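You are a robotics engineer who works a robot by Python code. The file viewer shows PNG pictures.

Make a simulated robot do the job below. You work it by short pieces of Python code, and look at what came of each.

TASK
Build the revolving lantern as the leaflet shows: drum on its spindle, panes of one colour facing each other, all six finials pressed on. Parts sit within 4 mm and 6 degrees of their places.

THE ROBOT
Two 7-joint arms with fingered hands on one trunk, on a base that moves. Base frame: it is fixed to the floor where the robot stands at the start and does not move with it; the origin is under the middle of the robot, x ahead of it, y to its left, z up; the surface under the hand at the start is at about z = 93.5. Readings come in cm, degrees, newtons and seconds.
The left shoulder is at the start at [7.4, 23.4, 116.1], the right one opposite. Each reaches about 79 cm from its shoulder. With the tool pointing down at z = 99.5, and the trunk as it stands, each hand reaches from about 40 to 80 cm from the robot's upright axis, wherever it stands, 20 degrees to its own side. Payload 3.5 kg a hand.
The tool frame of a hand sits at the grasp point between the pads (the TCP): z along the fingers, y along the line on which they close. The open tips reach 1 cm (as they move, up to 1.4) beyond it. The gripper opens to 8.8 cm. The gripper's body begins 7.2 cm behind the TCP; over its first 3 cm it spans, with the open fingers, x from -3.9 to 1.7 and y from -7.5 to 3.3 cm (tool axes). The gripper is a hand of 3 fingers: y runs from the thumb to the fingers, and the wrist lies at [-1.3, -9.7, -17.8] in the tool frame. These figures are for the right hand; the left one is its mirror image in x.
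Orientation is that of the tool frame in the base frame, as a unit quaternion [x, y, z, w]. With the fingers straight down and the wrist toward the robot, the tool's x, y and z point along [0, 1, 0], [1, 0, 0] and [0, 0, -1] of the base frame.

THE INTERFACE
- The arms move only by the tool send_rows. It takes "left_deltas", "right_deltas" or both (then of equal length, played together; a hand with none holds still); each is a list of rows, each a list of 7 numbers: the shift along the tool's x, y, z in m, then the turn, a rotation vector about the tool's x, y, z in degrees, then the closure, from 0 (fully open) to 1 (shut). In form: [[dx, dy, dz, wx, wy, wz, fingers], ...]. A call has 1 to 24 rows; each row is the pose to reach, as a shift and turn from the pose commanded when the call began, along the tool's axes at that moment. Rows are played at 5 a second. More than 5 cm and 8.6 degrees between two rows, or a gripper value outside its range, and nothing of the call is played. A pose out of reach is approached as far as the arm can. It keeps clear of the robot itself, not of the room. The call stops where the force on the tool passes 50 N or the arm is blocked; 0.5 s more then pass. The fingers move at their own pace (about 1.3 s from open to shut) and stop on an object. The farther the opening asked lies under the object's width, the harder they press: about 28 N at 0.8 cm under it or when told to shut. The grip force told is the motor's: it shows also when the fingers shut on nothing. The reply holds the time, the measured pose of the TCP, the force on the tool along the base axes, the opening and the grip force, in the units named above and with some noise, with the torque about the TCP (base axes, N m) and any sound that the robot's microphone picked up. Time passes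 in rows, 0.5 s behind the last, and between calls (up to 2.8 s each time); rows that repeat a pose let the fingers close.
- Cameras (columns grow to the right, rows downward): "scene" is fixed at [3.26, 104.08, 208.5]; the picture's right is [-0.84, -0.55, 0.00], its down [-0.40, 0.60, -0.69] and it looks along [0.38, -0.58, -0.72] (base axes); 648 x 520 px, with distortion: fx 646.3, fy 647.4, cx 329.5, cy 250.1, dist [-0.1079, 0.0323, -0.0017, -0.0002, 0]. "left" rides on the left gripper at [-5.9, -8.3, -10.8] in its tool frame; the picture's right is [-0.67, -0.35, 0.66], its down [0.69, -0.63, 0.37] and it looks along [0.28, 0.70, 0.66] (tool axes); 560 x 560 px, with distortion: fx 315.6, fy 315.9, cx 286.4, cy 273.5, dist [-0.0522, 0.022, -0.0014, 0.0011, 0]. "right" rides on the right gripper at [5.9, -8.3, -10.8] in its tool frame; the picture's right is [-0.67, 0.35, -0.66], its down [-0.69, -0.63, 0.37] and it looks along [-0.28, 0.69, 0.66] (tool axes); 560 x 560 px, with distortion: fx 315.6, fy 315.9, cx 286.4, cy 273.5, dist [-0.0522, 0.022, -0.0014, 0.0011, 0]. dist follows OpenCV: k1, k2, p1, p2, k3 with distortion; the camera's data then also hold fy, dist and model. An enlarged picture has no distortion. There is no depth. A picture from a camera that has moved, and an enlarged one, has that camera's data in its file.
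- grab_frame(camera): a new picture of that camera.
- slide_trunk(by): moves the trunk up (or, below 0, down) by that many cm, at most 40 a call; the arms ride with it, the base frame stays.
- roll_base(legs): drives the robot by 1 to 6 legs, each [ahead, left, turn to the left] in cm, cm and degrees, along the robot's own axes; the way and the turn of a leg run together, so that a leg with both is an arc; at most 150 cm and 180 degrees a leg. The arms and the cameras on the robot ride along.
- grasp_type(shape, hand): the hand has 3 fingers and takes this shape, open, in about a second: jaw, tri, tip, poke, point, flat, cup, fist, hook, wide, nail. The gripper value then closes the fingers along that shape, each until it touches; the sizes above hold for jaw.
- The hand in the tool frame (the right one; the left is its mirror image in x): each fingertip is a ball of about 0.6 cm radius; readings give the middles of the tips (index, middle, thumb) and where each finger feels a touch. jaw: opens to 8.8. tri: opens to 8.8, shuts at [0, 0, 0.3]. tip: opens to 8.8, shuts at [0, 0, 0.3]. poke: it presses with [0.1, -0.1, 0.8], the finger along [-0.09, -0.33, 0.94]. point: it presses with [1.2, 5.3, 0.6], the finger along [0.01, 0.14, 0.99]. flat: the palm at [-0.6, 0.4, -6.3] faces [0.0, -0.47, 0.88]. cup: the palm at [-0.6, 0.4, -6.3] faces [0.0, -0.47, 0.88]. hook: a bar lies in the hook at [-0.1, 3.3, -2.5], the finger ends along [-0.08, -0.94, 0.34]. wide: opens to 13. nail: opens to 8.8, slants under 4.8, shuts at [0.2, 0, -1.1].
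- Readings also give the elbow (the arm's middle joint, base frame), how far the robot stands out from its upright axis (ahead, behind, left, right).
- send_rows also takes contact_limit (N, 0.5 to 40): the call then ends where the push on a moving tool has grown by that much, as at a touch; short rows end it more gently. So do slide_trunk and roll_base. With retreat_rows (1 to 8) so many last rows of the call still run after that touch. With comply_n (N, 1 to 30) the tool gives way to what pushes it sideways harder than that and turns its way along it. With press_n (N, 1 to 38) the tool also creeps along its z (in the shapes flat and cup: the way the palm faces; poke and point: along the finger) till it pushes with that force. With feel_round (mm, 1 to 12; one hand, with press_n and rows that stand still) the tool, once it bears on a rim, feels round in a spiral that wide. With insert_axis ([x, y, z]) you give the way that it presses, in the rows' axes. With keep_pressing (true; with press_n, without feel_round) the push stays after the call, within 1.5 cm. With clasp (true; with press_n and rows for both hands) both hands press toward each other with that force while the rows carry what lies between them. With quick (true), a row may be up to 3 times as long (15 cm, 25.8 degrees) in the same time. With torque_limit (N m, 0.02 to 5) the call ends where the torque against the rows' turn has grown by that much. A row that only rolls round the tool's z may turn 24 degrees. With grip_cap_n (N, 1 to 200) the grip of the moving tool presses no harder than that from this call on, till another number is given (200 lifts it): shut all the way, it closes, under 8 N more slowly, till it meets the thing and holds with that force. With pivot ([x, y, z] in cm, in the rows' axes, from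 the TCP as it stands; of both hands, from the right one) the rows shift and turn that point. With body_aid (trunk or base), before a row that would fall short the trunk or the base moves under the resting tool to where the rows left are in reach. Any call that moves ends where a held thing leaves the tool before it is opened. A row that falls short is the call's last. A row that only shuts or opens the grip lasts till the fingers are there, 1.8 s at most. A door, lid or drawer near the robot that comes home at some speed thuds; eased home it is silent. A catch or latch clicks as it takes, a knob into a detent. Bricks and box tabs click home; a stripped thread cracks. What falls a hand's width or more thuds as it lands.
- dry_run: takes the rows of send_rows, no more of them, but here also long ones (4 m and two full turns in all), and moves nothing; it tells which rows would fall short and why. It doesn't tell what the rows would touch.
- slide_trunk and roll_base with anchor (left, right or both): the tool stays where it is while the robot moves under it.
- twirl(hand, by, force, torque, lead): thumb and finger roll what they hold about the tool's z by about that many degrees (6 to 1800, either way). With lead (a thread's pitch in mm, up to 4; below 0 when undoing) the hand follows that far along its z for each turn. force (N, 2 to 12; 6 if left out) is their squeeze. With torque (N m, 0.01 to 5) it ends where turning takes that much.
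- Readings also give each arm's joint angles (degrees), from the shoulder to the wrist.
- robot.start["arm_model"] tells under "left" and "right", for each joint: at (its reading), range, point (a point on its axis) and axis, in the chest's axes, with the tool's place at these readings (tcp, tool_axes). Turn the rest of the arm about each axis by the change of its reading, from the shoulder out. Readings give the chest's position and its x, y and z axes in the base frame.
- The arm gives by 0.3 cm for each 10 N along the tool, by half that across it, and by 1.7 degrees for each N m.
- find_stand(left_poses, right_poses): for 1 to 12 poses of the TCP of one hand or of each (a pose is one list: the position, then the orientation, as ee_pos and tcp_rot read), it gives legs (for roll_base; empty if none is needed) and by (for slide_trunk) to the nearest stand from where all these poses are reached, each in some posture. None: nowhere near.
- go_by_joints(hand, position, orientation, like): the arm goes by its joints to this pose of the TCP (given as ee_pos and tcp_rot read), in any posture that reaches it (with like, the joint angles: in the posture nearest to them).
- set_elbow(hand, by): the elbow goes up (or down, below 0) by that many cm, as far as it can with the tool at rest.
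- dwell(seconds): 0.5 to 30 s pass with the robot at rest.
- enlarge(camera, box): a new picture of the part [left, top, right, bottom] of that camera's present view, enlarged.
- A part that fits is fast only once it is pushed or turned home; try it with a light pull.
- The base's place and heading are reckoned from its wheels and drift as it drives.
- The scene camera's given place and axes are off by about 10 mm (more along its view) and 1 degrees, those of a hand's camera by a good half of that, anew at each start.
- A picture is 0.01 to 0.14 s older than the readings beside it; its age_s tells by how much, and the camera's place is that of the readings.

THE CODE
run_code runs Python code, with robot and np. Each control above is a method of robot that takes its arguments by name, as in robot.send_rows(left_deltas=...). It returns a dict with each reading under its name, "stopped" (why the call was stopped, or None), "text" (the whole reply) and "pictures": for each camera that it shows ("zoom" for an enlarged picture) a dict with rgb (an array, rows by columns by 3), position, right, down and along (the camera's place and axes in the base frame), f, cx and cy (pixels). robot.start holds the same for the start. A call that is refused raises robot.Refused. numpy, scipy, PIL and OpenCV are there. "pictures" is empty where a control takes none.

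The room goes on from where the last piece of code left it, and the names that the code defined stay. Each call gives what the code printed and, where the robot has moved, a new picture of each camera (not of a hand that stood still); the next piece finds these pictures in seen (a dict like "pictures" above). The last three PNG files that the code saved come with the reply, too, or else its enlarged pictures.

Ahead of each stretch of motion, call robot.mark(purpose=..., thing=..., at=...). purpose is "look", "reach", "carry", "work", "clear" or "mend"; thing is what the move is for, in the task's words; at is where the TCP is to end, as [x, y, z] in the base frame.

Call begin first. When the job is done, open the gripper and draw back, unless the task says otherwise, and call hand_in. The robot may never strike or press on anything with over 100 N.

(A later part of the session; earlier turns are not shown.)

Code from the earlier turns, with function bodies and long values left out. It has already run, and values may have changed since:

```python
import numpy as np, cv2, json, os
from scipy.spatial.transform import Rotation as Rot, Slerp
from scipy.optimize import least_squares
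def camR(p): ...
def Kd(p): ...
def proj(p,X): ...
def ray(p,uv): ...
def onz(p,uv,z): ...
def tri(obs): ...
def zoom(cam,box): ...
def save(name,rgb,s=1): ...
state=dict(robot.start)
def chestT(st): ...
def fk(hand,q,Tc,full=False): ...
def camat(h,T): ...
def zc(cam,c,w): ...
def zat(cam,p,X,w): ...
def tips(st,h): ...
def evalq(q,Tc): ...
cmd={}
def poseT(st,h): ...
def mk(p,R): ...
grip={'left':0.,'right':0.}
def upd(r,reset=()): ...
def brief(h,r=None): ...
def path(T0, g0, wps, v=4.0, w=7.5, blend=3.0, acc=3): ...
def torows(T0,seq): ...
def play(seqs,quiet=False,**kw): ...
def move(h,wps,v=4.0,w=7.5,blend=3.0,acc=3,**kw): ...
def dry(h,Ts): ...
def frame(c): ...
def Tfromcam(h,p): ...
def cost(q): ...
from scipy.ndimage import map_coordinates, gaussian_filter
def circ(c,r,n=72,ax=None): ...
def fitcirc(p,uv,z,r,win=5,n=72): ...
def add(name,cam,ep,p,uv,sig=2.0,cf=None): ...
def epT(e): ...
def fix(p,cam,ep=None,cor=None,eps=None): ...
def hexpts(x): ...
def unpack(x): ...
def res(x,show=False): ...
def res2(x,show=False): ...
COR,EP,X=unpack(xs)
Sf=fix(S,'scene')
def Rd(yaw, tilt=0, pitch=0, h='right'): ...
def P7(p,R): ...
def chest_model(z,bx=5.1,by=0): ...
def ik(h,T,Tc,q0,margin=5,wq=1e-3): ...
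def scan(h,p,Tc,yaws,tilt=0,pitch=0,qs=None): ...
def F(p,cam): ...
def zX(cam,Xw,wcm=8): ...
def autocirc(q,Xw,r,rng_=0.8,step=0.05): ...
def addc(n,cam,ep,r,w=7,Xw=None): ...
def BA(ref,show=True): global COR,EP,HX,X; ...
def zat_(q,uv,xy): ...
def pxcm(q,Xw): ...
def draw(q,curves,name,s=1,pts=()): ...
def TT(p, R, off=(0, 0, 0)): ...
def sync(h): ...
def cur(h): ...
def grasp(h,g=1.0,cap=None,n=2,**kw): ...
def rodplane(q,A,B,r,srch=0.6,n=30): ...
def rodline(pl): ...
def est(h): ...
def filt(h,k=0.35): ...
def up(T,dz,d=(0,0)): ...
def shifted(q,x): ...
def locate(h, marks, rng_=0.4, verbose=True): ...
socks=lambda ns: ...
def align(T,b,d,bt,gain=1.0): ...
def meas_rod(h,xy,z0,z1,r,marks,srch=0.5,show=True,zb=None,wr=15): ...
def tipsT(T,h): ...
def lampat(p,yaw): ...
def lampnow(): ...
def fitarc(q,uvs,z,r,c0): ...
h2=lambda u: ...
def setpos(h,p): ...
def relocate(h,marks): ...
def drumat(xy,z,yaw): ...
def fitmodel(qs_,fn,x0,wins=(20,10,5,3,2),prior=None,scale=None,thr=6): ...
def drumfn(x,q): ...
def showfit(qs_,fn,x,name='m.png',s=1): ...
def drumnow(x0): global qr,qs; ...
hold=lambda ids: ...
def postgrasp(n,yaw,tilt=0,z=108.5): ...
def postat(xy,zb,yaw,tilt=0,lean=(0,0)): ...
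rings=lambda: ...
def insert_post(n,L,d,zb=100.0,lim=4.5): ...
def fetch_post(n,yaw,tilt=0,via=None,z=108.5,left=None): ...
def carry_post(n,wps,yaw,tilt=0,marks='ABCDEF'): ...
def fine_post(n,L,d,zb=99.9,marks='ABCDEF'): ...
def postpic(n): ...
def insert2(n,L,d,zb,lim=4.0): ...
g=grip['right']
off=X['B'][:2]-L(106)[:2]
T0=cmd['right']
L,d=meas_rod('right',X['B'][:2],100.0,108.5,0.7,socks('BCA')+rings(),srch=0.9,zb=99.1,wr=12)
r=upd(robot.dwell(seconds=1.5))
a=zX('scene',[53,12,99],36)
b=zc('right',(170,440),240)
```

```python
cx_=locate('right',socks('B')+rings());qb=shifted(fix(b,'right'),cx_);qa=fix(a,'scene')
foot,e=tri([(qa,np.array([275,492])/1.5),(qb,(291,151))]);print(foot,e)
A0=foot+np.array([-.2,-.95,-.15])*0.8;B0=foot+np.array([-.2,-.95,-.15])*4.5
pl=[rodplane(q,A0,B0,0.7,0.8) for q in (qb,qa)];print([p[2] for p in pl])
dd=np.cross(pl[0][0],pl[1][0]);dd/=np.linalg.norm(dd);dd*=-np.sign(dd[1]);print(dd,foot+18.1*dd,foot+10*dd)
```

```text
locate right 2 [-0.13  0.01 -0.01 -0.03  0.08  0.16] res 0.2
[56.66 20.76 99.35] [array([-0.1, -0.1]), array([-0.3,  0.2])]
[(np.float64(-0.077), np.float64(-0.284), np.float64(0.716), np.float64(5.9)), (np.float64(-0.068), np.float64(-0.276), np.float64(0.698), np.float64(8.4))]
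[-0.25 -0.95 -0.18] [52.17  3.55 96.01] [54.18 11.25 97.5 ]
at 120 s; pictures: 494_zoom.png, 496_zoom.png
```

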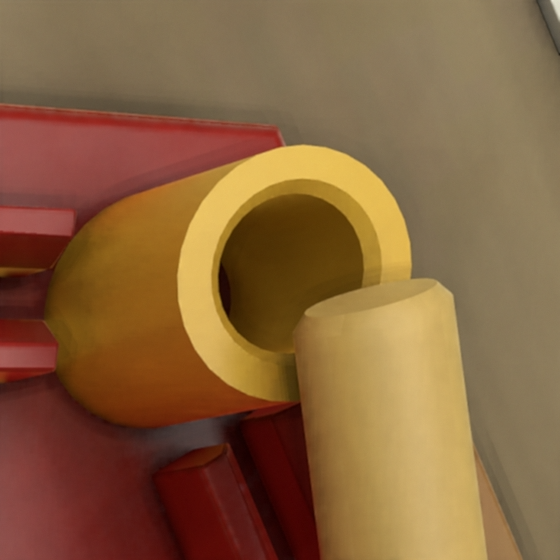

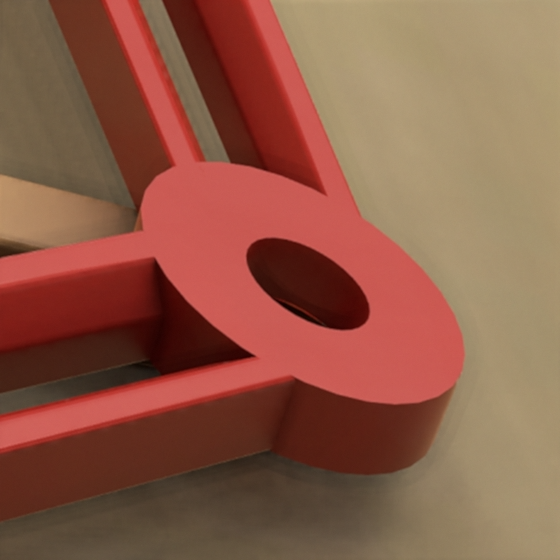

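```python
HS=np.array([[-1.2,-6.5,-13.3,4.2],[-0.5,-3,-10,2.4],[-0.4,0,-8,2.1],[-0.3,2,-6.8,1.9],[0,-3.3,-6,1.6],[6.4,-9.5,-11.9,2.2],[3.5,-8.5,-13.5,1.5],[5,-11,-15,1.5],[-1.3,-9.7,-17.8,4.4]])
HN=['flange','palm1','palm2','knuckle','thumbbase','cam','stalk','cable','wrist']
def seg(a,b,r,n=10): return [np.r_[np.array(a)+(np.array(b)-np.array(a))*t,r] for t in np.linspace(0,1,n)]
pdir=np.array([np.sin(np.radians(4.4)),np.cos(np.radians(4.4)),0])
OB={}
for n in ['Y1','G1','Rd1','Rd2','Y2','G2']:
    OB[n]=np.array(sum([seg(X[n]-3.1*pdir-[0,0,z],X[n]+3.1*pdir-[0,0,z],0.65,7) for z in (0.6,3,6,9,12,15)],[]))
OB['drum']=np.array([np.r_[p_,0.2] for z in (100,104,108.5) for p_ in circ([*X['O'][:2],z],5.1,30)]+[np.r_[p_,0.2] for p_ in circ([*X['O'][:2],108.6],2.6,12)]+[[*X['O'][:2],110.6,0.9]])
for i in range(1,5): OB['p%d'%i]=np.array(seg([*X['p%d'%i][:2],96],X['p%d'%i]-[0,0,.5],.7,16))
OB['postC']=np.array(seg([*X['C'][:2],97],[*X['C'][:2],113.7],.7,16))
c4=np.array([[84.4,45.2,94.6],[81,3,94.6],[65.5,3.8,119.8],[69,46.8,119.8]])
OB['card']=np.array([np.r_[c4[0]*(1-u)*(1-v)+c4[1]*u*(1-v)+c4[2]*u*v+c4[3]*(1-u)*v,0.3] for u in np.linspace(0,1,30) for v in np.linspace(0,1,20)]+seg([62.3,11.8,94.8],[70,11.5,114],.3,14)+seg([64.6,38.5,94.8],[72,38.3,114],.3,14))
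def body(h,T,elbow=None,sh=None):
    S_=HS.copy()
    if h=='left': S_[:,0]*=-1
    P_=np.c_[S_[:,:3]@T[:3,:3].T+T[:3,3],S_[:,3]];names=list(HN)
    if elbow is not None:
        P_=np.r_[P_,seg(P_[8,:3],elbow,4.0,8),[np.r_[elbow,5.3]]];names+=['forearm']*8+['elbow']
    return P_,names
def clear(h,T,elbow=None,skip=(),k=3):
    P_,names=body(h,T,elbow);out=[]
    for n,o in OB.items():
        if n in skip: continue
        D=np.linalg.norm(P_[:,None,:3]-o[None,:,:3],axis=-1)-P_[:,3:4]-o[None,:,3];i=np.unravel_index(D.argmin(),D.shape);out.append((round(float(D.min()),1),names[i[0]],n))
    return sorted(out)[:k]
pin=foot+15.2*dd;yawp=np.degrees(np.arctan2(dd[1],dd[0]))+90;print(pin,yawp)
Tc=chestT(state)
for tilt,pitch in [(20,-10),(12,-20),(15,-15),(25,0),(15,-25)]:
    T=TT(pin,Rd(yawp,tilt,pitch),[-0.1,0,0.2]);q_,e=ik('right',T,Tc,np.array(state['right_joint angles']));el=fk('right',q_,Tc,True)[1][3]
    print(tilt,pitch,round(e,2),np.round(q_),el,clear('right',T,el))
```

```text
[52.89  6.31 96.54] -14.62557063801168
20 -10 0.0 [  89.   54.  -85.  117. -145.   74.  -88.] [ 37.53 -26.46 121.45] [(0.5, 'forearm', 'G1'), (1.6, 'cam', 'drum'), (2.1, 'forearm', 'Rd1')]
12 -20 0.0 [  95.   50.  -89.  107. -125.   74. -103.] [ 38.62 -23.93 123.72] [(1.6, 'cam', 'drum'), (2.5, 'forearm', 'G1'), (5.3, 'forearm', 'Rd1')]
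15 -15 0.0 [  93.   52.  -88.  112. -134.   74.  -96.] [ 38.21 -24.94 123.05] [(1.4, 'cam', 'drum'), (1.6, 'forearm', 'G1'), (4.0, 'forearm', 'Rd1')]
25 0 0.17 [ 115.   48. -120.  123. -159.   59.  -45.] [ 37.77 -20.77 131.52] [(1.4, 'cam', 'drum'), (2.2, 'forearm', 'Rd1'), (3.4, 'forearm', 'G1')]
15 -25 0.0 [  93.   52.  -87.  104. -118.   71. -108.] [ 38.28 -24.84 122.88] [(1.8, 'forearm', 'G1'), (2.8, 'cam', 'drum'), (3.9, 'forearm', 'Y1')]
at 120 s; pictures: none, as the robot has not moved
```

```python
Rp=Rd(yawp,12,-22);Tg=TT(pin,Rp,[-0.1,0,0.2])
sq=path(cmd['right'],0,[(mk([55,11,113],Rd(0,6,-10)),0.5),(up(Tg,9),0.65),(up(Tg,4),0.68)],v=3.2,blend=4)
t=dry('right',[a for a,b in sq]+[Tg]);print(t,[clear('right',a,k=1) for a,b in sq])
if 'every row' in t:
    robot.mark(purpose='mend',thing='post',at=Tg[:3,3].tolist())
    r=upd(robot.grasp_type(shape='tip',hand='right'));grip['right']=0
    r=play({'right':sq});print(state['right_elbow'],clear('right',Tg,np.array(state['right_elbow'])-[0,0,3]),state['right_fingertips'])
    cx_=relocate('right',socks('ABEF')+[(X['sh'],1.1)])
    qp=shifted(fix(zX('right',pin+[0,2,1],14),'right'),cx_);draw(qp,[circ(a,b) for a,b in socks('AF')]+[circ(pin,.7,ax=dd),circ(foot+16*dd,.7,ax=dd)],'a.png',2,[foot+18.14*dd])
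```

```text
every row is in reach
right fingertips at the last pose, as now bent (base frame): [[53.7, 6.7, 96.2], [53.4, 5.3, 96.0], [52.1, 6.4, 96.9]] [[(6.7, 'thumbbase', 'postC')], [(6.8, 'thumbbase', 'drum')], [(6.4, 'knuckle', 'card')], [(6.0, 'knuckle', 'card')], [(5.9, 'knuckle', 'card')], [(6.3, 'knuckle', 'card')], [(7.2, 'thumbbase', 'drum')], [(6.6, 'thumbbase', 'drum')], [(6.0, 'thumbbase', 'drum')], [(5.9, 'thumbbase', 'drum')], [(5.7, 'cam', 'drum')]]
right t 123.8 pos [52.97, 6.17, 100.74] err [-0.   -0.17 -0.01] 0.33 F [0.5, 0.4, 0.3] M [0.01, 0.03, 0.04] open 2.89 gf 0.1 q [99.7, 52.8, -87.4, 106.3, -117.7, 77.1, -108.3] stop None
[37.81, -24.26, 126.13] [(1.9, 'cam', 'drum'), (2.3, 'forearm', 'G1'), (4.9, 'forearm', 'Y1')] [[-0.07, 1.87, 0.27], [-0.69, -0.36, -4.05], [-0.08, -1.96, 0.18]]
numpy/_core/fromnumeric.py:3860: RuntimeWarning: Mean of empty slice.
  return _methods._mean(a, axis=axis, dtype=dtype,
numpy/_core/_methods.py:144: RuntimeWarning: invalid value encountered in scalar divide
  ret = ret.dtype.type(ret / rcount)
locate right 2 [-0.18  0.09  0.07  0.03  0.05  0.04] res 0.3
  actual-cmd [-0.09  0.01  0.02] [0.22 0.16 0.17]
at 124 s; pictures: scene, right, a.png
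```

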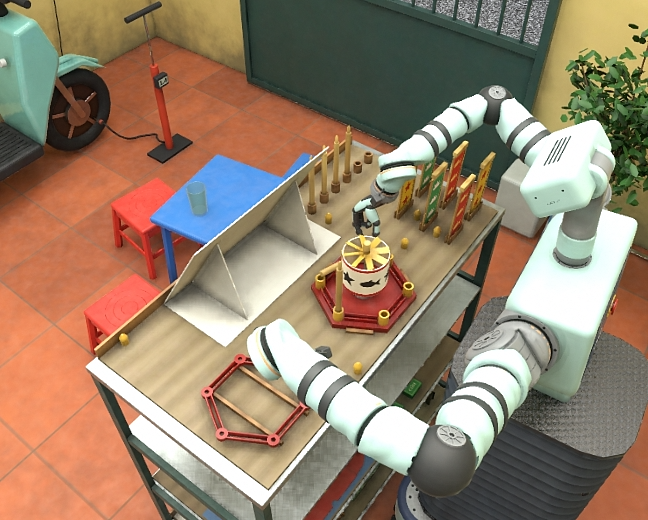

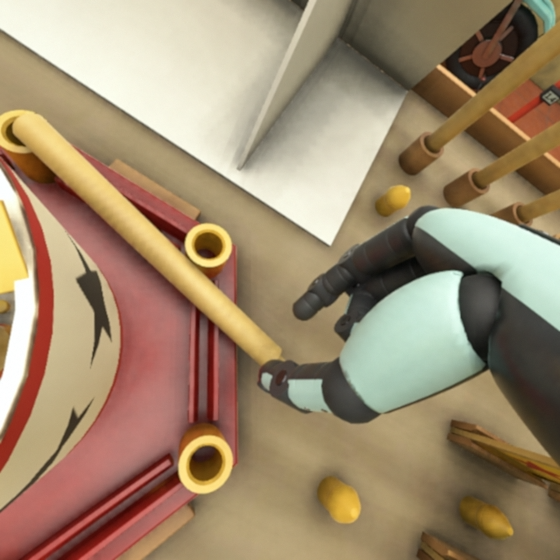

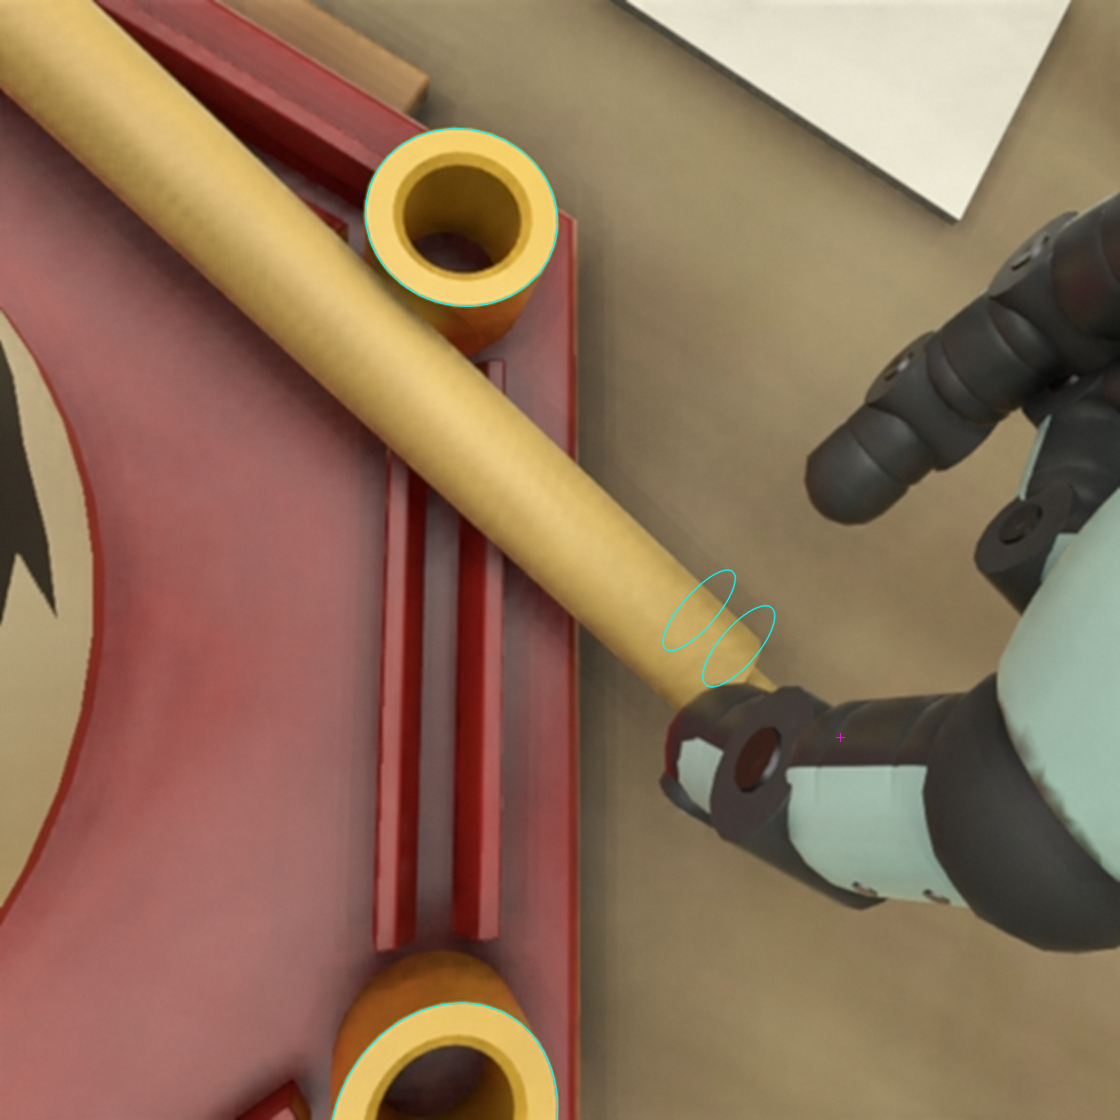

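```python
def postfn(x,q,lo=0.5,hi=15.5):
    f=x[:3];d_=np.array([x[3],-1,x[4]]);d_/=np.linalg.norm(d_);nn=np.cross(d_,f-q['position']);nn/=np.linalg.norm(nn)
    hi=q.get('hi',hi);lo=q.get('lo',lo);s=np.linspace(lo,hi,40)
    A=np.r_[f+s[:,None]*d_+0.7*nn,f+s[:,None]*d_-0.7*nn];return A,np.tile(d_,(80,1))
qp['lo']=6;qa['hi']=5;qb['hi']=5.5
qw=shifted(fix(frame('right'),'right'),cx_)
xp=fitmodel([qp,qa,qb,qw],postfn,[*foot,-0.275,-0.13],wins=(14,7,3,2),prior=np.array([.03,.03,.03,1,1]));print(xp)
dd=np.array([xp[3],-1,xp[4]]);dd/=np.linalg.norm(dd);foot=xp[:3];print(dd,foot+15.2*dd,foot+12*dd)
showfit([qp,qb],postfn,xp)
s_=least_squares(lambda s:np.min(np.linalg.norm(proj(qp,circ(foot+s[0]*dd,.7,360,ax=dd))-np.array([765,652])/2,axis=1)),[16.2]).x;print('shoulder at',s_)
```

```text
fit median px 0.25 inliers 0.92
[56.48 20.76 99.59 -0.29 -0.15]
[-0.28 -0.95 -0.14] [52.23  6.33 97.41] [53.12  9.37 97.87]
shoulder at [16.06]
at 124 s; pictures: m.png
```

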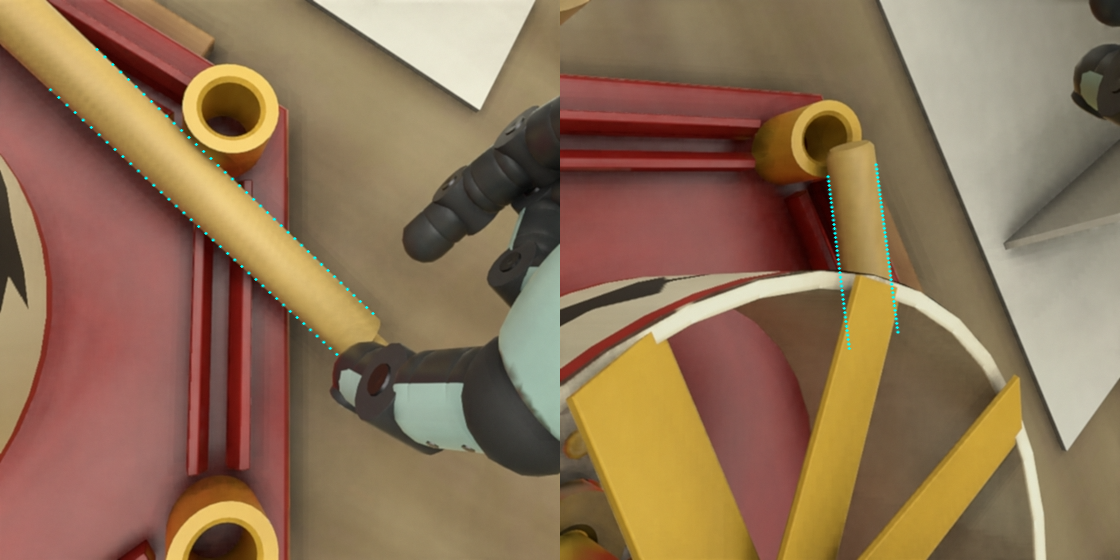

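```python
pin=foot+15.2*dd;yawp=np.degrees(np.arctan2(dd[1],dd[0]))+90;pinT=np.array([-0.13,0.0,0.12])
Tg=TT(pin,Rd(yawp,12,-22),pinT)
hd=np.r_[dd[:2]/np.linalg.norm(dd[:2]),0];axr=np.cross(hd,[0,0,1.]);Pv=np.r_[X['B'][:2],98.88]+0.75*hd;th0=np.degrees(np.arcsin(dd[2]))
def arcpose(u):
    th=(90-th0)*u;p=Pv+Rot.from_rotvec(axr*np.radians(th)).apply(pin-Pv)
    pe=Pv+Rot.from_rotvec(axr*np.radians(90-th0)).apply(pin-Pv);tgt=np.r_[X['B'][:2],pe[2]+0.08]
    p=p+(tgt-pe)*u
    k=np.clip((th-3)/27,0,1);k=k*k*(3-2*k)
    return TT(p,Rd(yawp,12,-22*(1-k)),pinT)
us=np.cumsum(np.minimum(np.minimum(np.arange(1,19),np.arange(18,0,-1))/4,1));us=us/us[-1]
arc=[arcpose(u) for u in us];print(arc[-1][:3,3],[clear('right',a,k=1)[0] for a in arc[:9]],dry('right',[Tg]+arc))
r=move('right',[(Tg,0.7)],v=1.3,acc=2,contact_limit=3)
cx_=relocate('right',socks('AF'));print('post point in tool',np.linalg.inv(cmd['right'])@np.r_[pin,1],state['right_elbow'])
q=shifted(fix(zX('right',pin,9),'right'),cx_);draw(q,[circ(pin,.7,ax=dd)]+[circ(t,.5,ax=t-q['position']) for t in tipsT(cmd['right'],'right')],'a.png');
```

```text
[ 56.45  21.55 114.1 ] [(2.9, 'cam', 'drum'), (3.7, 'cam', 'drum'), (4.6, 'cam', 'drum'), (4.6, 'thumbbase', 'drum'), (3.9, 'thumbbase', 'drum'), (3.6, 'thumbbase', 'drum'), (4.0, 'thumbbase', 'drum'), (4.6, 'thumbbase', 'drum'), (5.4, 'thumbbase', 'drum')] every row is in reach
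right fingertips at the last pose, as now bent (base frame): [[58.4, 20.9, 113.8], [55.8, 20.1, 117.8], [54.7, 22.0, 113.8]]
right t 125.6 pos [52.45, 6.4, 97.53] err [ 0.15 -0.02 -0.02] 0.33 F [0.1, 0.7, 0.3] M [-0.01, -0.04, 0.0] open 2.7 gf 0.0 q [97.0, 51.2, -89.2, 107.7, -122.6, 75.5, -102.2] stop None
locate right 2 [-0.01  0.06  0.15  0.02  0.    0.02] res 0.2
  actual-cmd [0.03 0.15 0.04] [-0.16 -0.1   0.09]
post point in tool [-0.29  0.01  0.12  1.  ] [38.35, -24.35, 124.4]
at 126 s; pictures: scene, right, a.png
```

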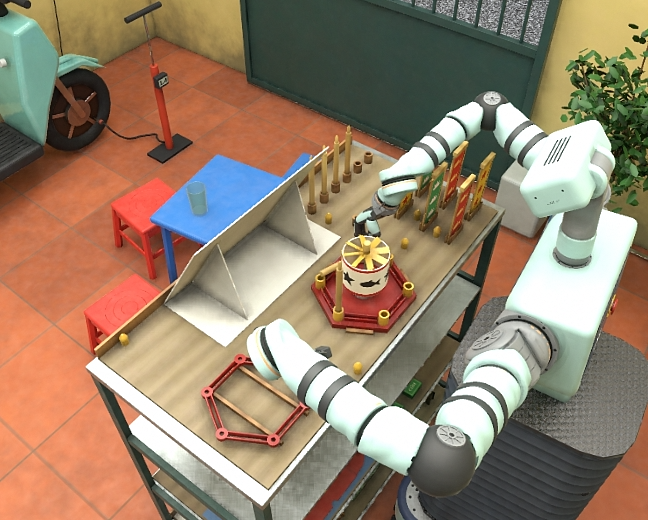

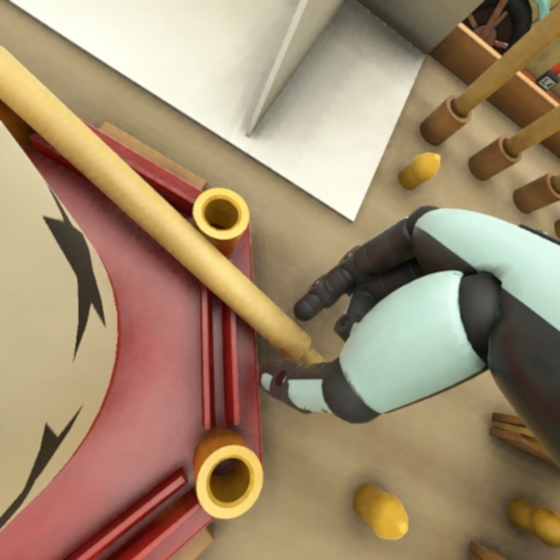

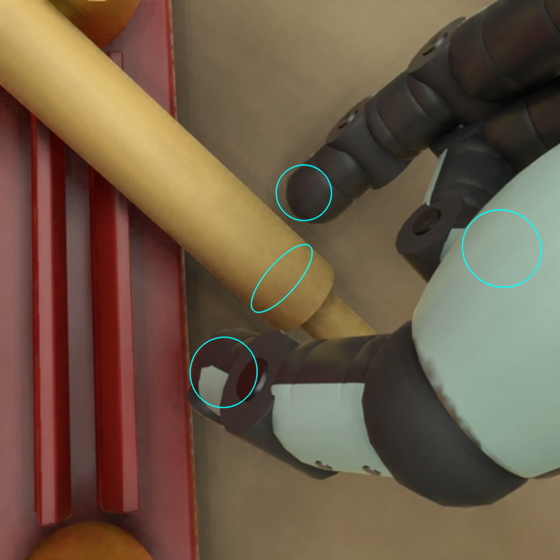

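```python
pin=foot+15.05*dd;arc=[arcpose(u) for u in us]
r=grasp('right',0.93,cap=7,n=1);tc=r.get('right_touch')
if tc and tc[0] is not None and tc[2] is not None and abs(tc[0][2]-tc[2][2])<0.35:
    robot.mark(purpose='mend',thing='post',at=arc[-1][:3,3].tolist())
    r=play({'right':[(a,0.93) for a in arc]});print(state['right_fingertips'],r.get('right_touch'))
    L,d=meas_rod('right',X['B'][:2],100.2,109,0.7,socks('BCA')+rings(),srch=1.6,zb=99.0,wr=13);print(L(114)[:2]-X['B'][:2])
```

```text
right t 127.1 pos [52.45, 6.39, 97.55] err [ 0.12 -0.17 -0.04] 0.26 F [0.1, 0.2, -0.1] M [-0.01, -0.03, 0.02] open 1.3 gf 6.6 q [97.0, 51.2, -89.2, 107.7, -122.6, 75.5, -102.3] stop None
[[0.05, 0.99, 0.26], [-0.61, -0.3, -4.44], [-0.05, -1.07, 0.23]] ['right_touch: [[0.1, 0.71, 0.19], -, [-0.01, -0.71, 0.27]]']
right t 131.4 pos [56.53, 21.25, 113.83] err [ 0.08 -0.3  -0.12] 0.26 F [0.6, 0.1, -0.7] M [-0.01, 0.0, -0.01] open 1.29 gf 7.1 q [122.7, 27.2, -87.6, 85.7, -128.2, 93.2, -100.0] stop None
[[0.07, 1.14, 0.34], [-0.73, -0.19, -4.8], [-0.05, -1.07, 0.23]] [[0.06, 0.71, 0.13], None, [0.01, -0.65, 0.28]]
locate right 3 [-0.16  0.09  0.06  0.04  0.07  0.  ] res 0.2
[(-1.625, -1.366, 0.656, 2.4), (-1.249, 0.615, 0.679, 2.7)] planes angle 10.0 foot off [-4.34  2.22] lean deg [-37.91  41.08]
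[-49.44  51.09]
at 131 s; pictures: scene, right, m.png
```

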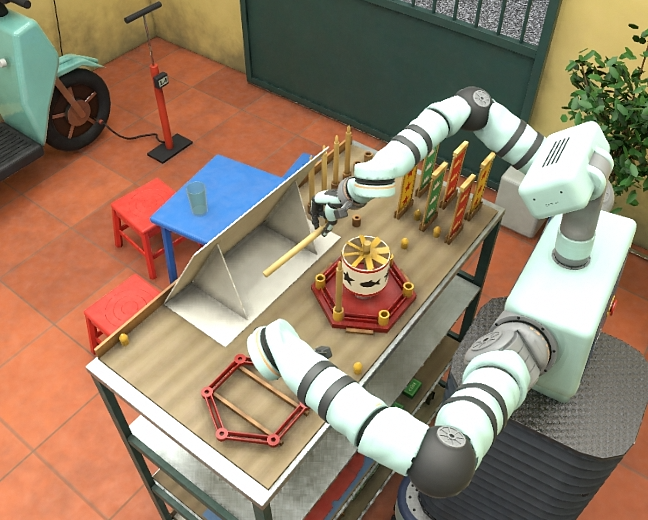

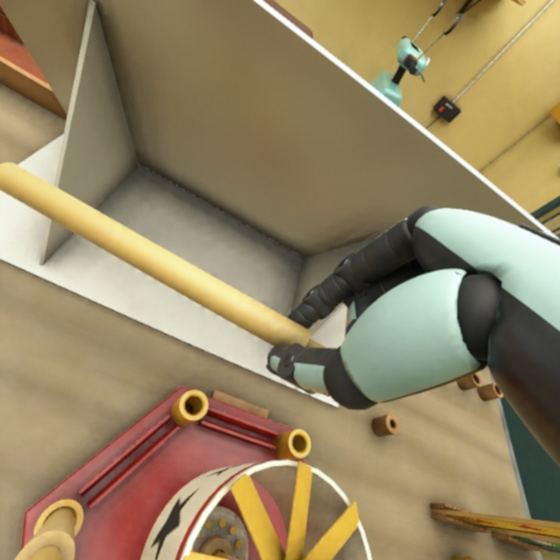

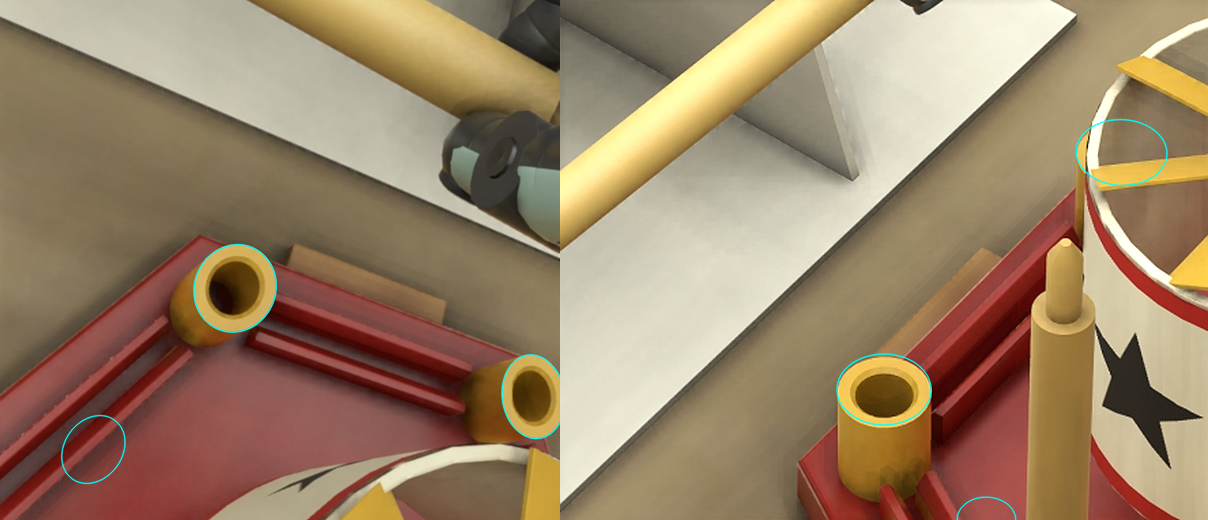

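```python
def postdir():
    T=cur('right');pinw=T[:3,3]+T[:3,:3]@np.array([-0.13,0,0.12]);q=fix(frame('right'),'right');im=gaussian_filter(q['rgb'].astype(float),(.7,.7,0))
    best=[]
    for a in np.arange(-30,125,1.0):
        for b_ in np.arange(-10,11,2.0):
            dt=np.array([np.cos(np.radians(a)),np.tan(np.radians(b_)),np.sin(np.radians(a))]);dt/=np.linalg.norm(dt);dw=T[:3,:3]@dt
            s=np.linspace(3,14.5,14);P_=pinw+s[:,None]*dw;nn=np.cross(dw,pinw-q['position']);nn/=np.linalg.norm(nn)
            v=[]
            for o in (-.9,-.5,.5,.9):
                u=proj(q,P_+o*nn);v.append(np.stack([map_coordinates(im[...,k],[u[:,1],u[:,0]],order=1,mode='nearest') for k in range(3)],-1))
            best.append((np.sqrt(np.linalg.norm(v[0]-v[1],axis=1)).mean()+np.sqrt(np.linalg.norm(v[2]-v[3],axis=1)).mean(),a,b_,dw))
    b=max(best,key=lambda a:a[0]);print('in-hand angle',b[1],b[2],'elevation',round(np.degrees(np.arcsin(b[3][2])),1));return b[3]
postdir()
T1=up(cmd['right'],1.6)
r=play({'right':[(up(cmd['right'],0.6),0.93),(up(cmd['right'],1.3),0.93),(T1,0.93),(T1,0.93),(T1,0.93)]},grip_cap_n=2.5);print(state['right_fingertips'],r.get('right_touch'))
postdir();save('s.png',zX('scene',T1[:3,3]+[0,3,-3],26)['rgb'])
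```

```text
in-hand angle 23.0 0.0 elevation -11.1
right t 132.6 pos [56.58, 21.13, 115.62] err [ 0.13 -0.42  0.07] 0.33 F [0.0, 0.4, 0.0] M [0.01, -0.01, 0.01] open 1.16 gf 2.5 q [124.2, 27.9, -87.1, 84.8, -126.7, 94.0, -102.0] stop None
[[0.07, 1.14, 0.34], [-0.75, -0.27, -4.63], [-0.05, -1.07, 0.23]] [[-0.01, 0.75, 0.22], None, [0.04, -0.59, 0.19]]
in-hand angle 99.0 10.0 elevation -79.5
at 133 s; pictures: scene, right, s.png
```

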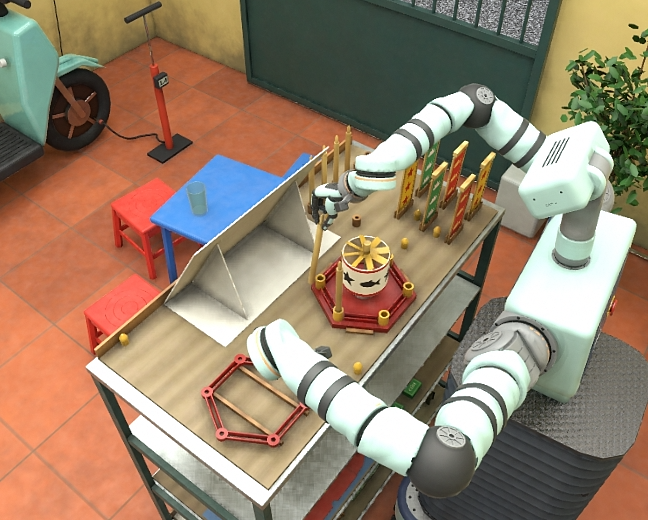

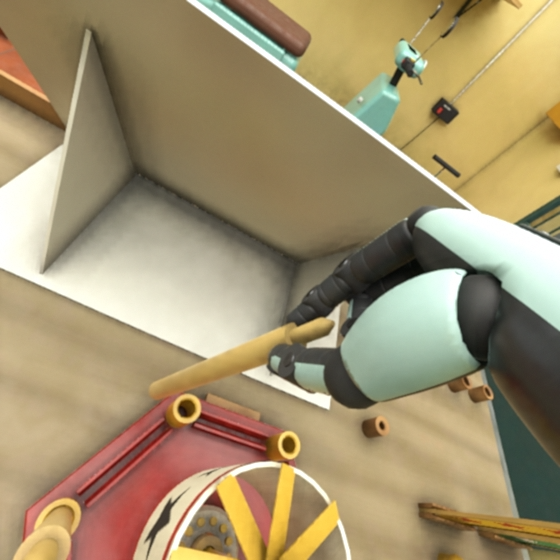

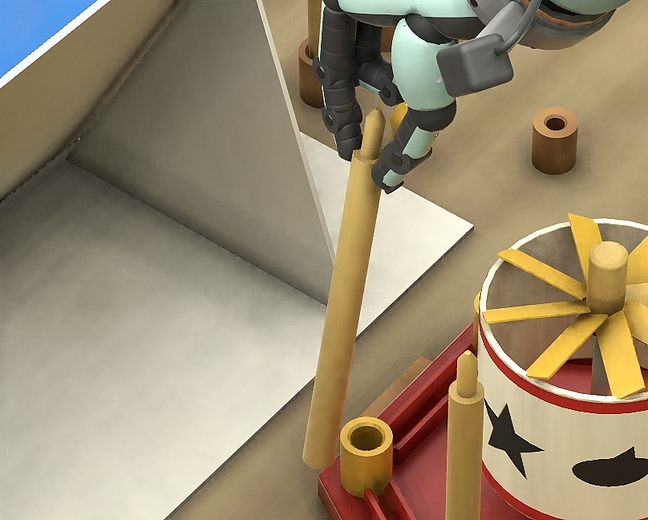

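```python
cx_=locate('right',socks('BA')+[(X['sh'],1.1)]);qr=shifted(fix(zc('right',(240,355),220),'right'),cx_);qs=fix(zX('scene',T1[:3,3]+[0,1,-6],22),'scene')
def vpost(x,q,lo=0.4,hi=13):
    f=x[:3];d_=np.array([x[3]/57.3,x[4]/57.3,1]);d_/=np.linalg.norm(d_);v=q['position']-f;nn=np.cross(d_,v);nn/=np.linalg.norm(nn);e1=np.cross(nn,d_)
    s=np.linspace(lo,q.get('hi',hi),30);A=[f+s[:,None]*d_+0.7*nn,f+s[:,None]*d_-0.7*nn];D=[np.tile(d_,(60,1))]
    t=np.linspace(-.9,.9,12)[:,None];A.append(f+0.12*d_+0.7*(np.cos(t)*e1+np.sin(t)*nn));D.append(-np.sin(t)*e1+np.cos(t)*nn)
    return np.concatenate(A),np.concatenate(D)
qr['hi']=10.5
T=cur('right');pw=T[:3,3]+cx_[:3]+T[:3,:3]@np.array([-0.13,0,0.12]);d0=-T[:3,2];f0=pw-15.4*d0
xp=fitmodel([qr,qs],vpost,[*f0,*(d0[:2]/d0[2]*57.3)],wins=(30,15,7,3,2));print(xp,pw);showfit([qr,qs],vpost,xp)
d=np.array([xp[3]/57.3,xp[4]/57.3,1]);d/=np.linalg.norm(d);sp_=(pw-xp[:3])@d;print('pinch at',sp_,'miss',pw-xp[:3]-sp_*d)
```

```text
locate right 3 [-0.12  0.    0.02  0.05  0.13 -0.07] res 1.1
  fit median px 0.35 inliers 0.86
[ 56.96  24.31  99.58  -0.81 -12.7 ] [ 56.55  21.18 115.38]
pinch at 16.115369067816737 miss [-0.19  0.36  0.08]
at 133 s; pictures: m.png
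```

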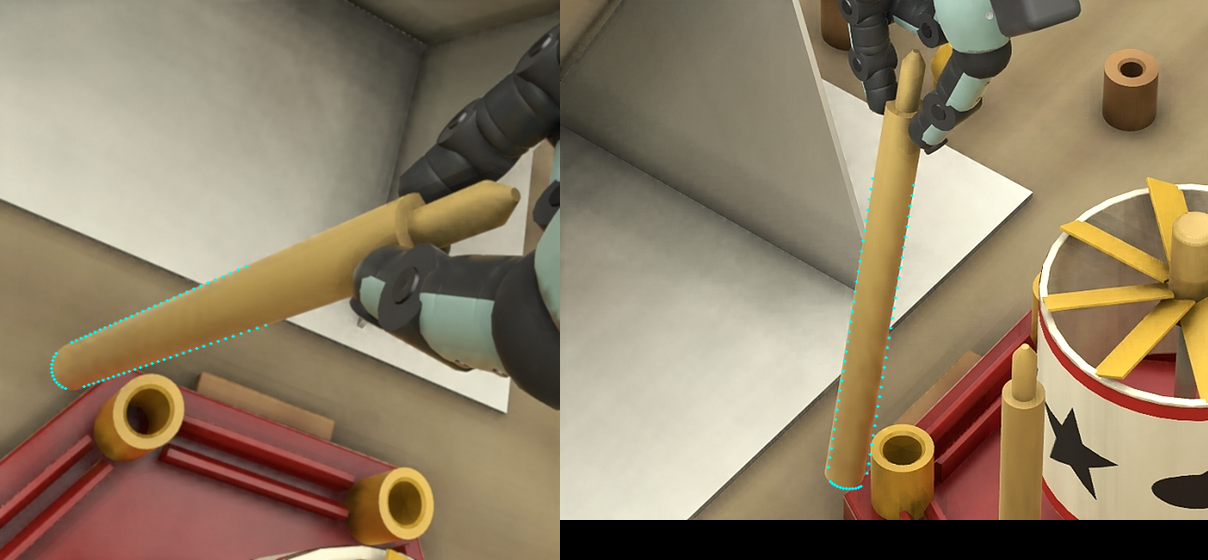

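```python
d=(pw-np.array([56.85,24.6,100.0]));d/=np.linalg.norm(d)
T1=align(cmd['right'],pw,d,[*X['B'][:2],115.45]);Rz=Rot.from_euler('z',36,degrees=True).as_matrix();c_=np.r_[X['B'][:2],115.45]
T1=mk(c_+Rz@(T1[:3,3]-c_),Rz@T1[:3,:3])
seq=[(cmd['right'],0.93)]+path(cmd['right'],0.93,[(T1,0.93)],w=7,acc=2)
r=play({'right':seq},grip_cap_n=6);print(state['right_fingertips'],r.get('right_touch'))
L,d=meas_rod('right',X['B'][:2],100.8,109.5,0.7,socks('BA')+rings(),srch=1.8,zb=99.8,wr=13);print(L(115)[:2]-X['B'][:2])
```

```text
right t 134.4 pos [56.18, 21.31, 115.46] err [ 0.06 -0.41 -0.08] 0.36 F [0.4, -0.4, -0.2] M [0.01, 0.0, 0.0] open 1.21 gf 5.5 q [120.4, 31.5, -84.2, 87.2, -122.0, 79.8, -134.7] stop None
[[0.11, 0.86, 0.22], [-0.69, -0.18, -4.9], [0.07, -0.76, 0.05]] [[0.04, 0.73, 0.15], None, [0.11, -0.71, 0.15]]
locate right 2 [-0.15  0.03  0.02  0.02  0.07 -0.06] res 0.3
[(-1.862, -1.707, 0.613, 2.1), (-1.427, -0.732, 0.682, 5.5)] planes angle 30.0 foot off [-0.53 -1.8 ] lean deg [ 7.09 -1.89]
[ 1.37 -2.3 ]
at 134 s; pictures: scene, right, m.png
```

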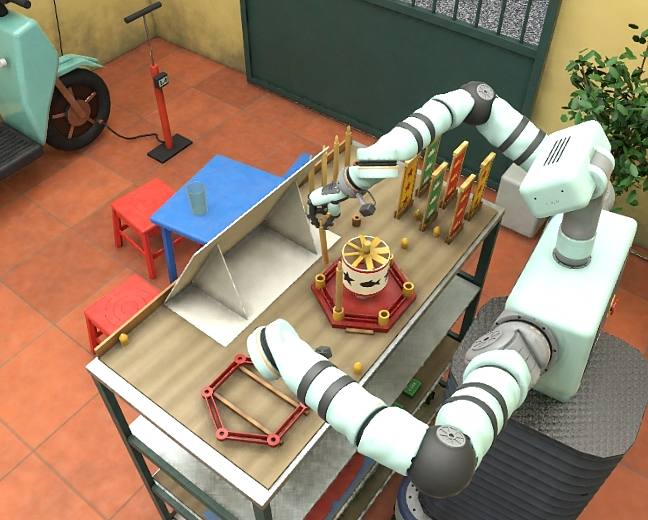

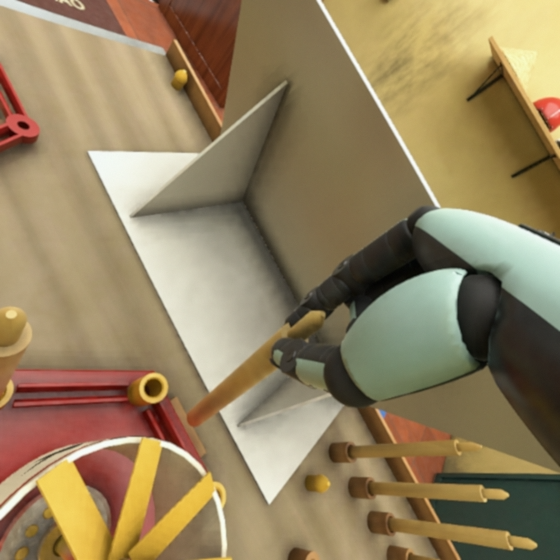

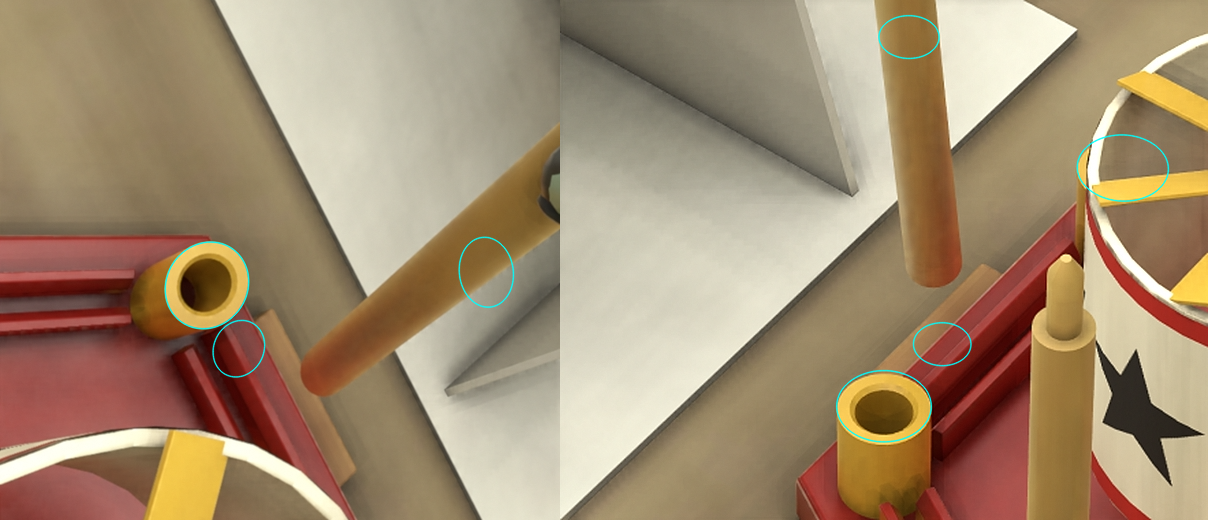

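```python
def fitpost(foot_guess,marks,pinT,wins=(25,12,6,3,2),show=True):
    cx_=locate('right',marks);T=cur('right');pw=T[:3,3]+cx_[:3]+T[:3,:3]@np.array(pinT);f0=np.array(foot_guess,float);mid=(pw+f0)/2
    qr=shifted(fix(zX('right',mid+[0,0,-1],15),'right'),cx_);qs=fix(zX('scene',mid+[0,0,-1.5],20),'scene');qr['hi']=10
    d0=pw-f0;xp=fitmodel([qr,qs],vpost,[*f0,*(d0[:2]/d0[2]*57.3)],wins=wins)
    if show: showfit([qr,qs],vpost,xp)
    d=np.array([xp[3]/57.3,xp[4]/57.3,1]);d/=np.linalg.norm(d);s_=(pw-xp[:3])@d;print('foot',xp[:3],'lean',xp[3:],'pinch at',round(s_,2),'miss',pw-xp[:3]-s_*d)
    return xp[:3],d
fg,e=tri([(fix(frame('right'),'right'),(195,419)),(Sf,(325.5,261))]);print(fg,e)
f,d=fitpost(fg,socks('BA')+rings(),[-0.1,0,0.12])
```

```text
[ 57.45  17.6  100.21] [array([-0.2,  0.2]), array([-0.1, -0. ])]
locate right 2 [-0.15  0.03  0.02  0.02  0.07 -0.05] res 0.3
  fit median px 0.24 inliers 1.0
foot [57.4  17.66 99.96] lean [-4.52 13.62] pinch at 15.81 miss [-0.09  0.1  -0.03]
at 134 s; pictures: m.png
```

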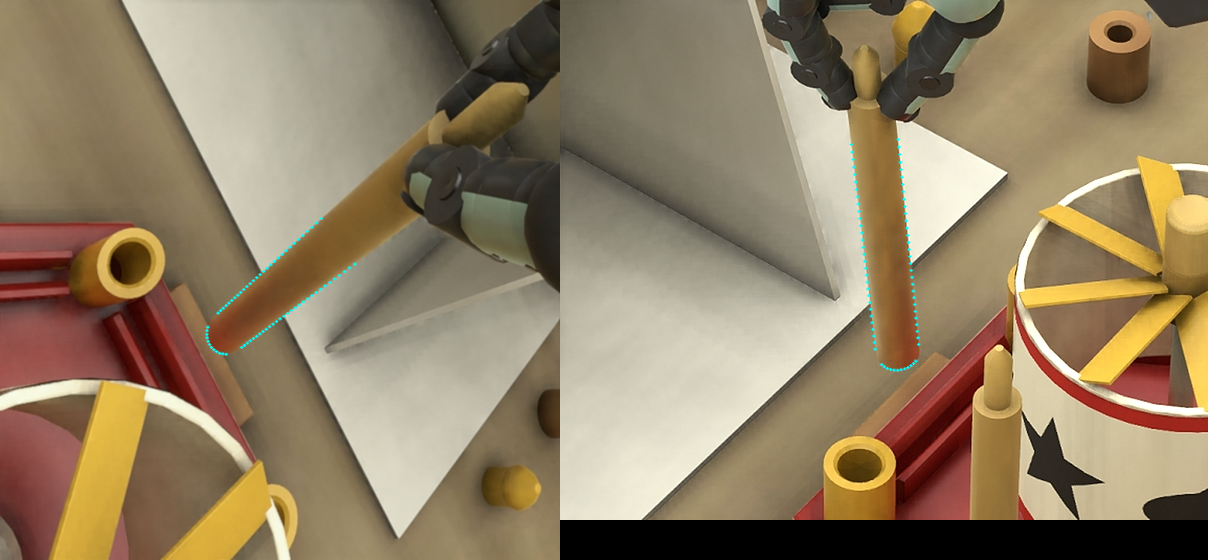

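```python
T1=align(cmd['right'],f,d,[*X['B'][:2],99.4])
r=move('right',[T1],w=4.5,acc=2);print(state['right_fingertips'],r.get('right_touch'))
f,d=fitpost([*X['B'][:2],99.4],socks('BA')+rings(),[-0.1,0,0.12]);print(f[:2]-X['B'][:2])
```

```text
right t 135.6 pos [56.46, 21.44, 115.37] err [ 0.09 -0.36 -0.17] 0.27 F [0.7, -0.1, 0.6] M [-0.02, 0.0, 0.02] open 1.21 gf 6.2 q [112.4, 36.6, -77.5, 90.8, -120.7, 71.5, -128.4] stop None
[[0.11, 0.86, 0.22], [-0.68, -0.15, -5.03], [0.07, -0.76, 0.05]] [[0.1, 0.75, 0.22], None, [0.09, -0.63, 0.14]]
locate right 3 [-0.21  0.04  0.1  -0.02  0.08  0.06] res 0.5
  fit median px 0.24 inliers 0.92
foot [56.81 20.75 97.64] lean [-1.07  2.07] pinch at 17.66 miss [-0.1   0.11 -0.01]
[ 0.38 -0.7 ]
at 136 s; pictures: scene, right, m.png
```

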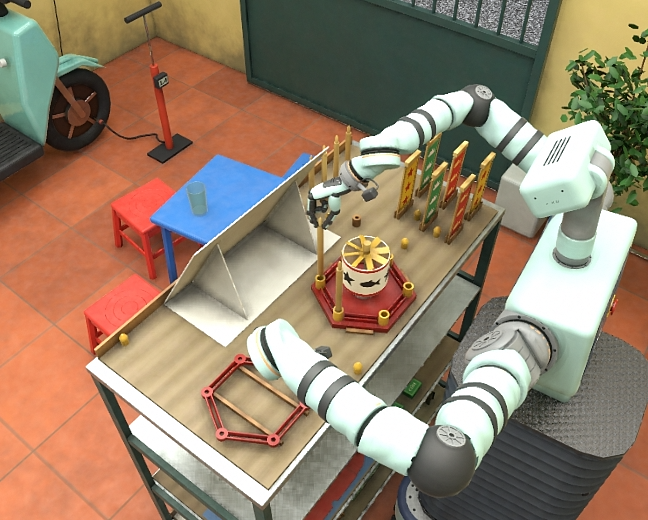

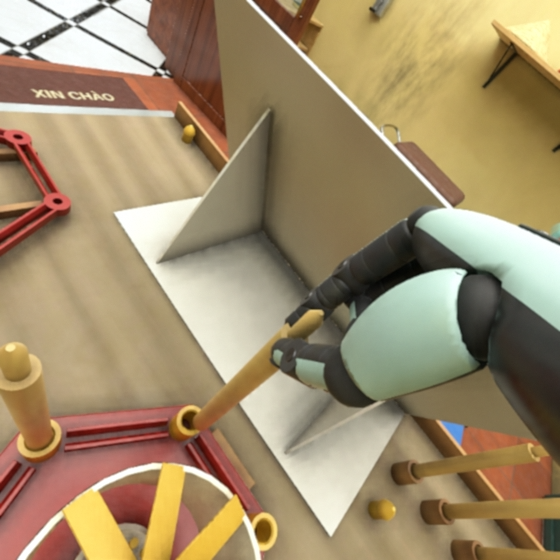

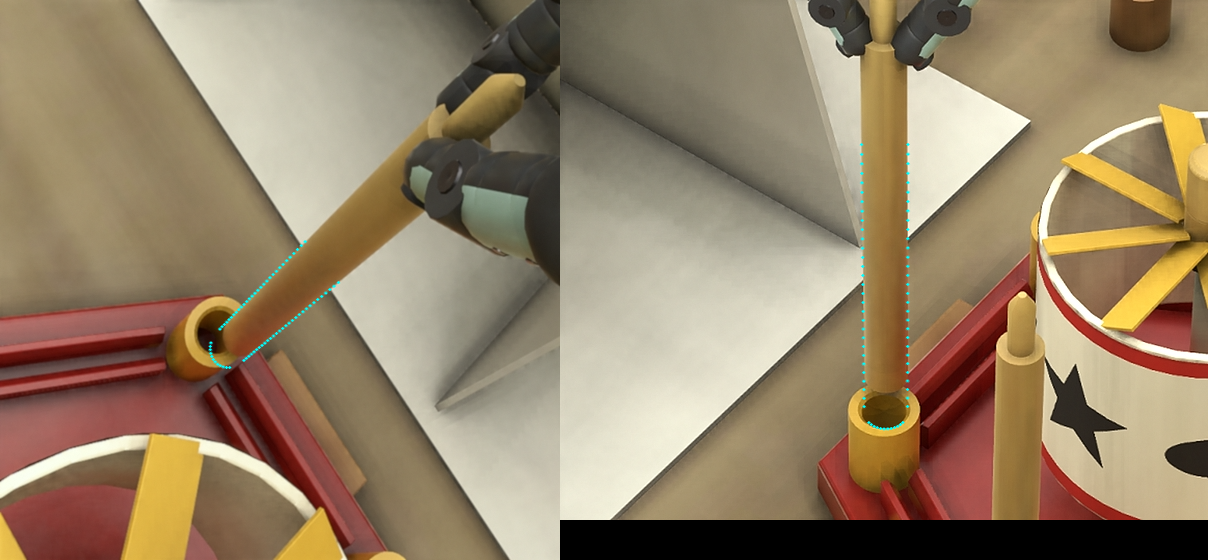

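```python
zf=99.5;f=f+d*(zf-f[2])/d[2]
T1=align(cmd['right'],f,d,[*X['B'][:2],99.25]);T1=align(cmd['right'],f+15.8*d,d,[*X['B'][:2],99.25+15.8],gain=1.12)
r=move('right',[T1],w=1.3,acc=2);print(state['right_fingertips'],r.get('right_touch'))
L,d=meas_rod('right',X['B'][:2],100.3,109,0.7,socks('BA')+rings(),srch=0.6,zb=99.25,wr=13)
PL=15.8
if np.linalg.norm(L(99.25)[:2]-X['B'][:2])<0.3 and state['right_grip_force']>4: r=insert2('B',L,d,99.25,lim=2.5)
```

```text
right t 136.8 pos [56.38, 21.52, 115.13] err [ 0.06 -0.33 -0.2 ] 0.32 F [-0.1, -0.4, 0.8] M [0.03, 0.02, 0.01] open 1.21 gf 6.5 q [110.8, 37.2, -76.5, 91.3, -120.0, 70.2, -127.3] stop None
[[0.11, 0.86, 0.22], [-0.68, -0.15, -5.03], [0.07, -0.76, 0.05]] [[0.14, 0.73, 0.15], None, [0.08, -0.76, 0.13]]
locate right 4 [-0.13  0.    0.12 -0.05  0.06 -0.02] res 0.3
[(-0.207, -0.068, 0.707, 5.6), (-0.219, -0.138, 0.696, 6.7)] planes angle 58.0 foot off [-0.13 -0.23] lean deg [0.04 0.91]
right t 139.8 pos [56.65, 21.46, 111.74] err [0. 0. 0.] 0.0 F [0.7, 0.4, -0.3] M [-0.03, -0.02, -0.01] open 1.17 gf 6.1 q [107.8, 36.7, -78.1, 93.0, -123.3, 67.6, -124.0] stop stopped in row 12 (right hand): the force on the tool changed by as much as was asked; the commanded pose now lies on the row's line, as far along as the tool got
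foot z 95.7 [[0.08, 0.67, 0.25], None, [0.11, -0.7, 0.05]]
at 140 s; pictures: scene, right, m.png, s.png
```

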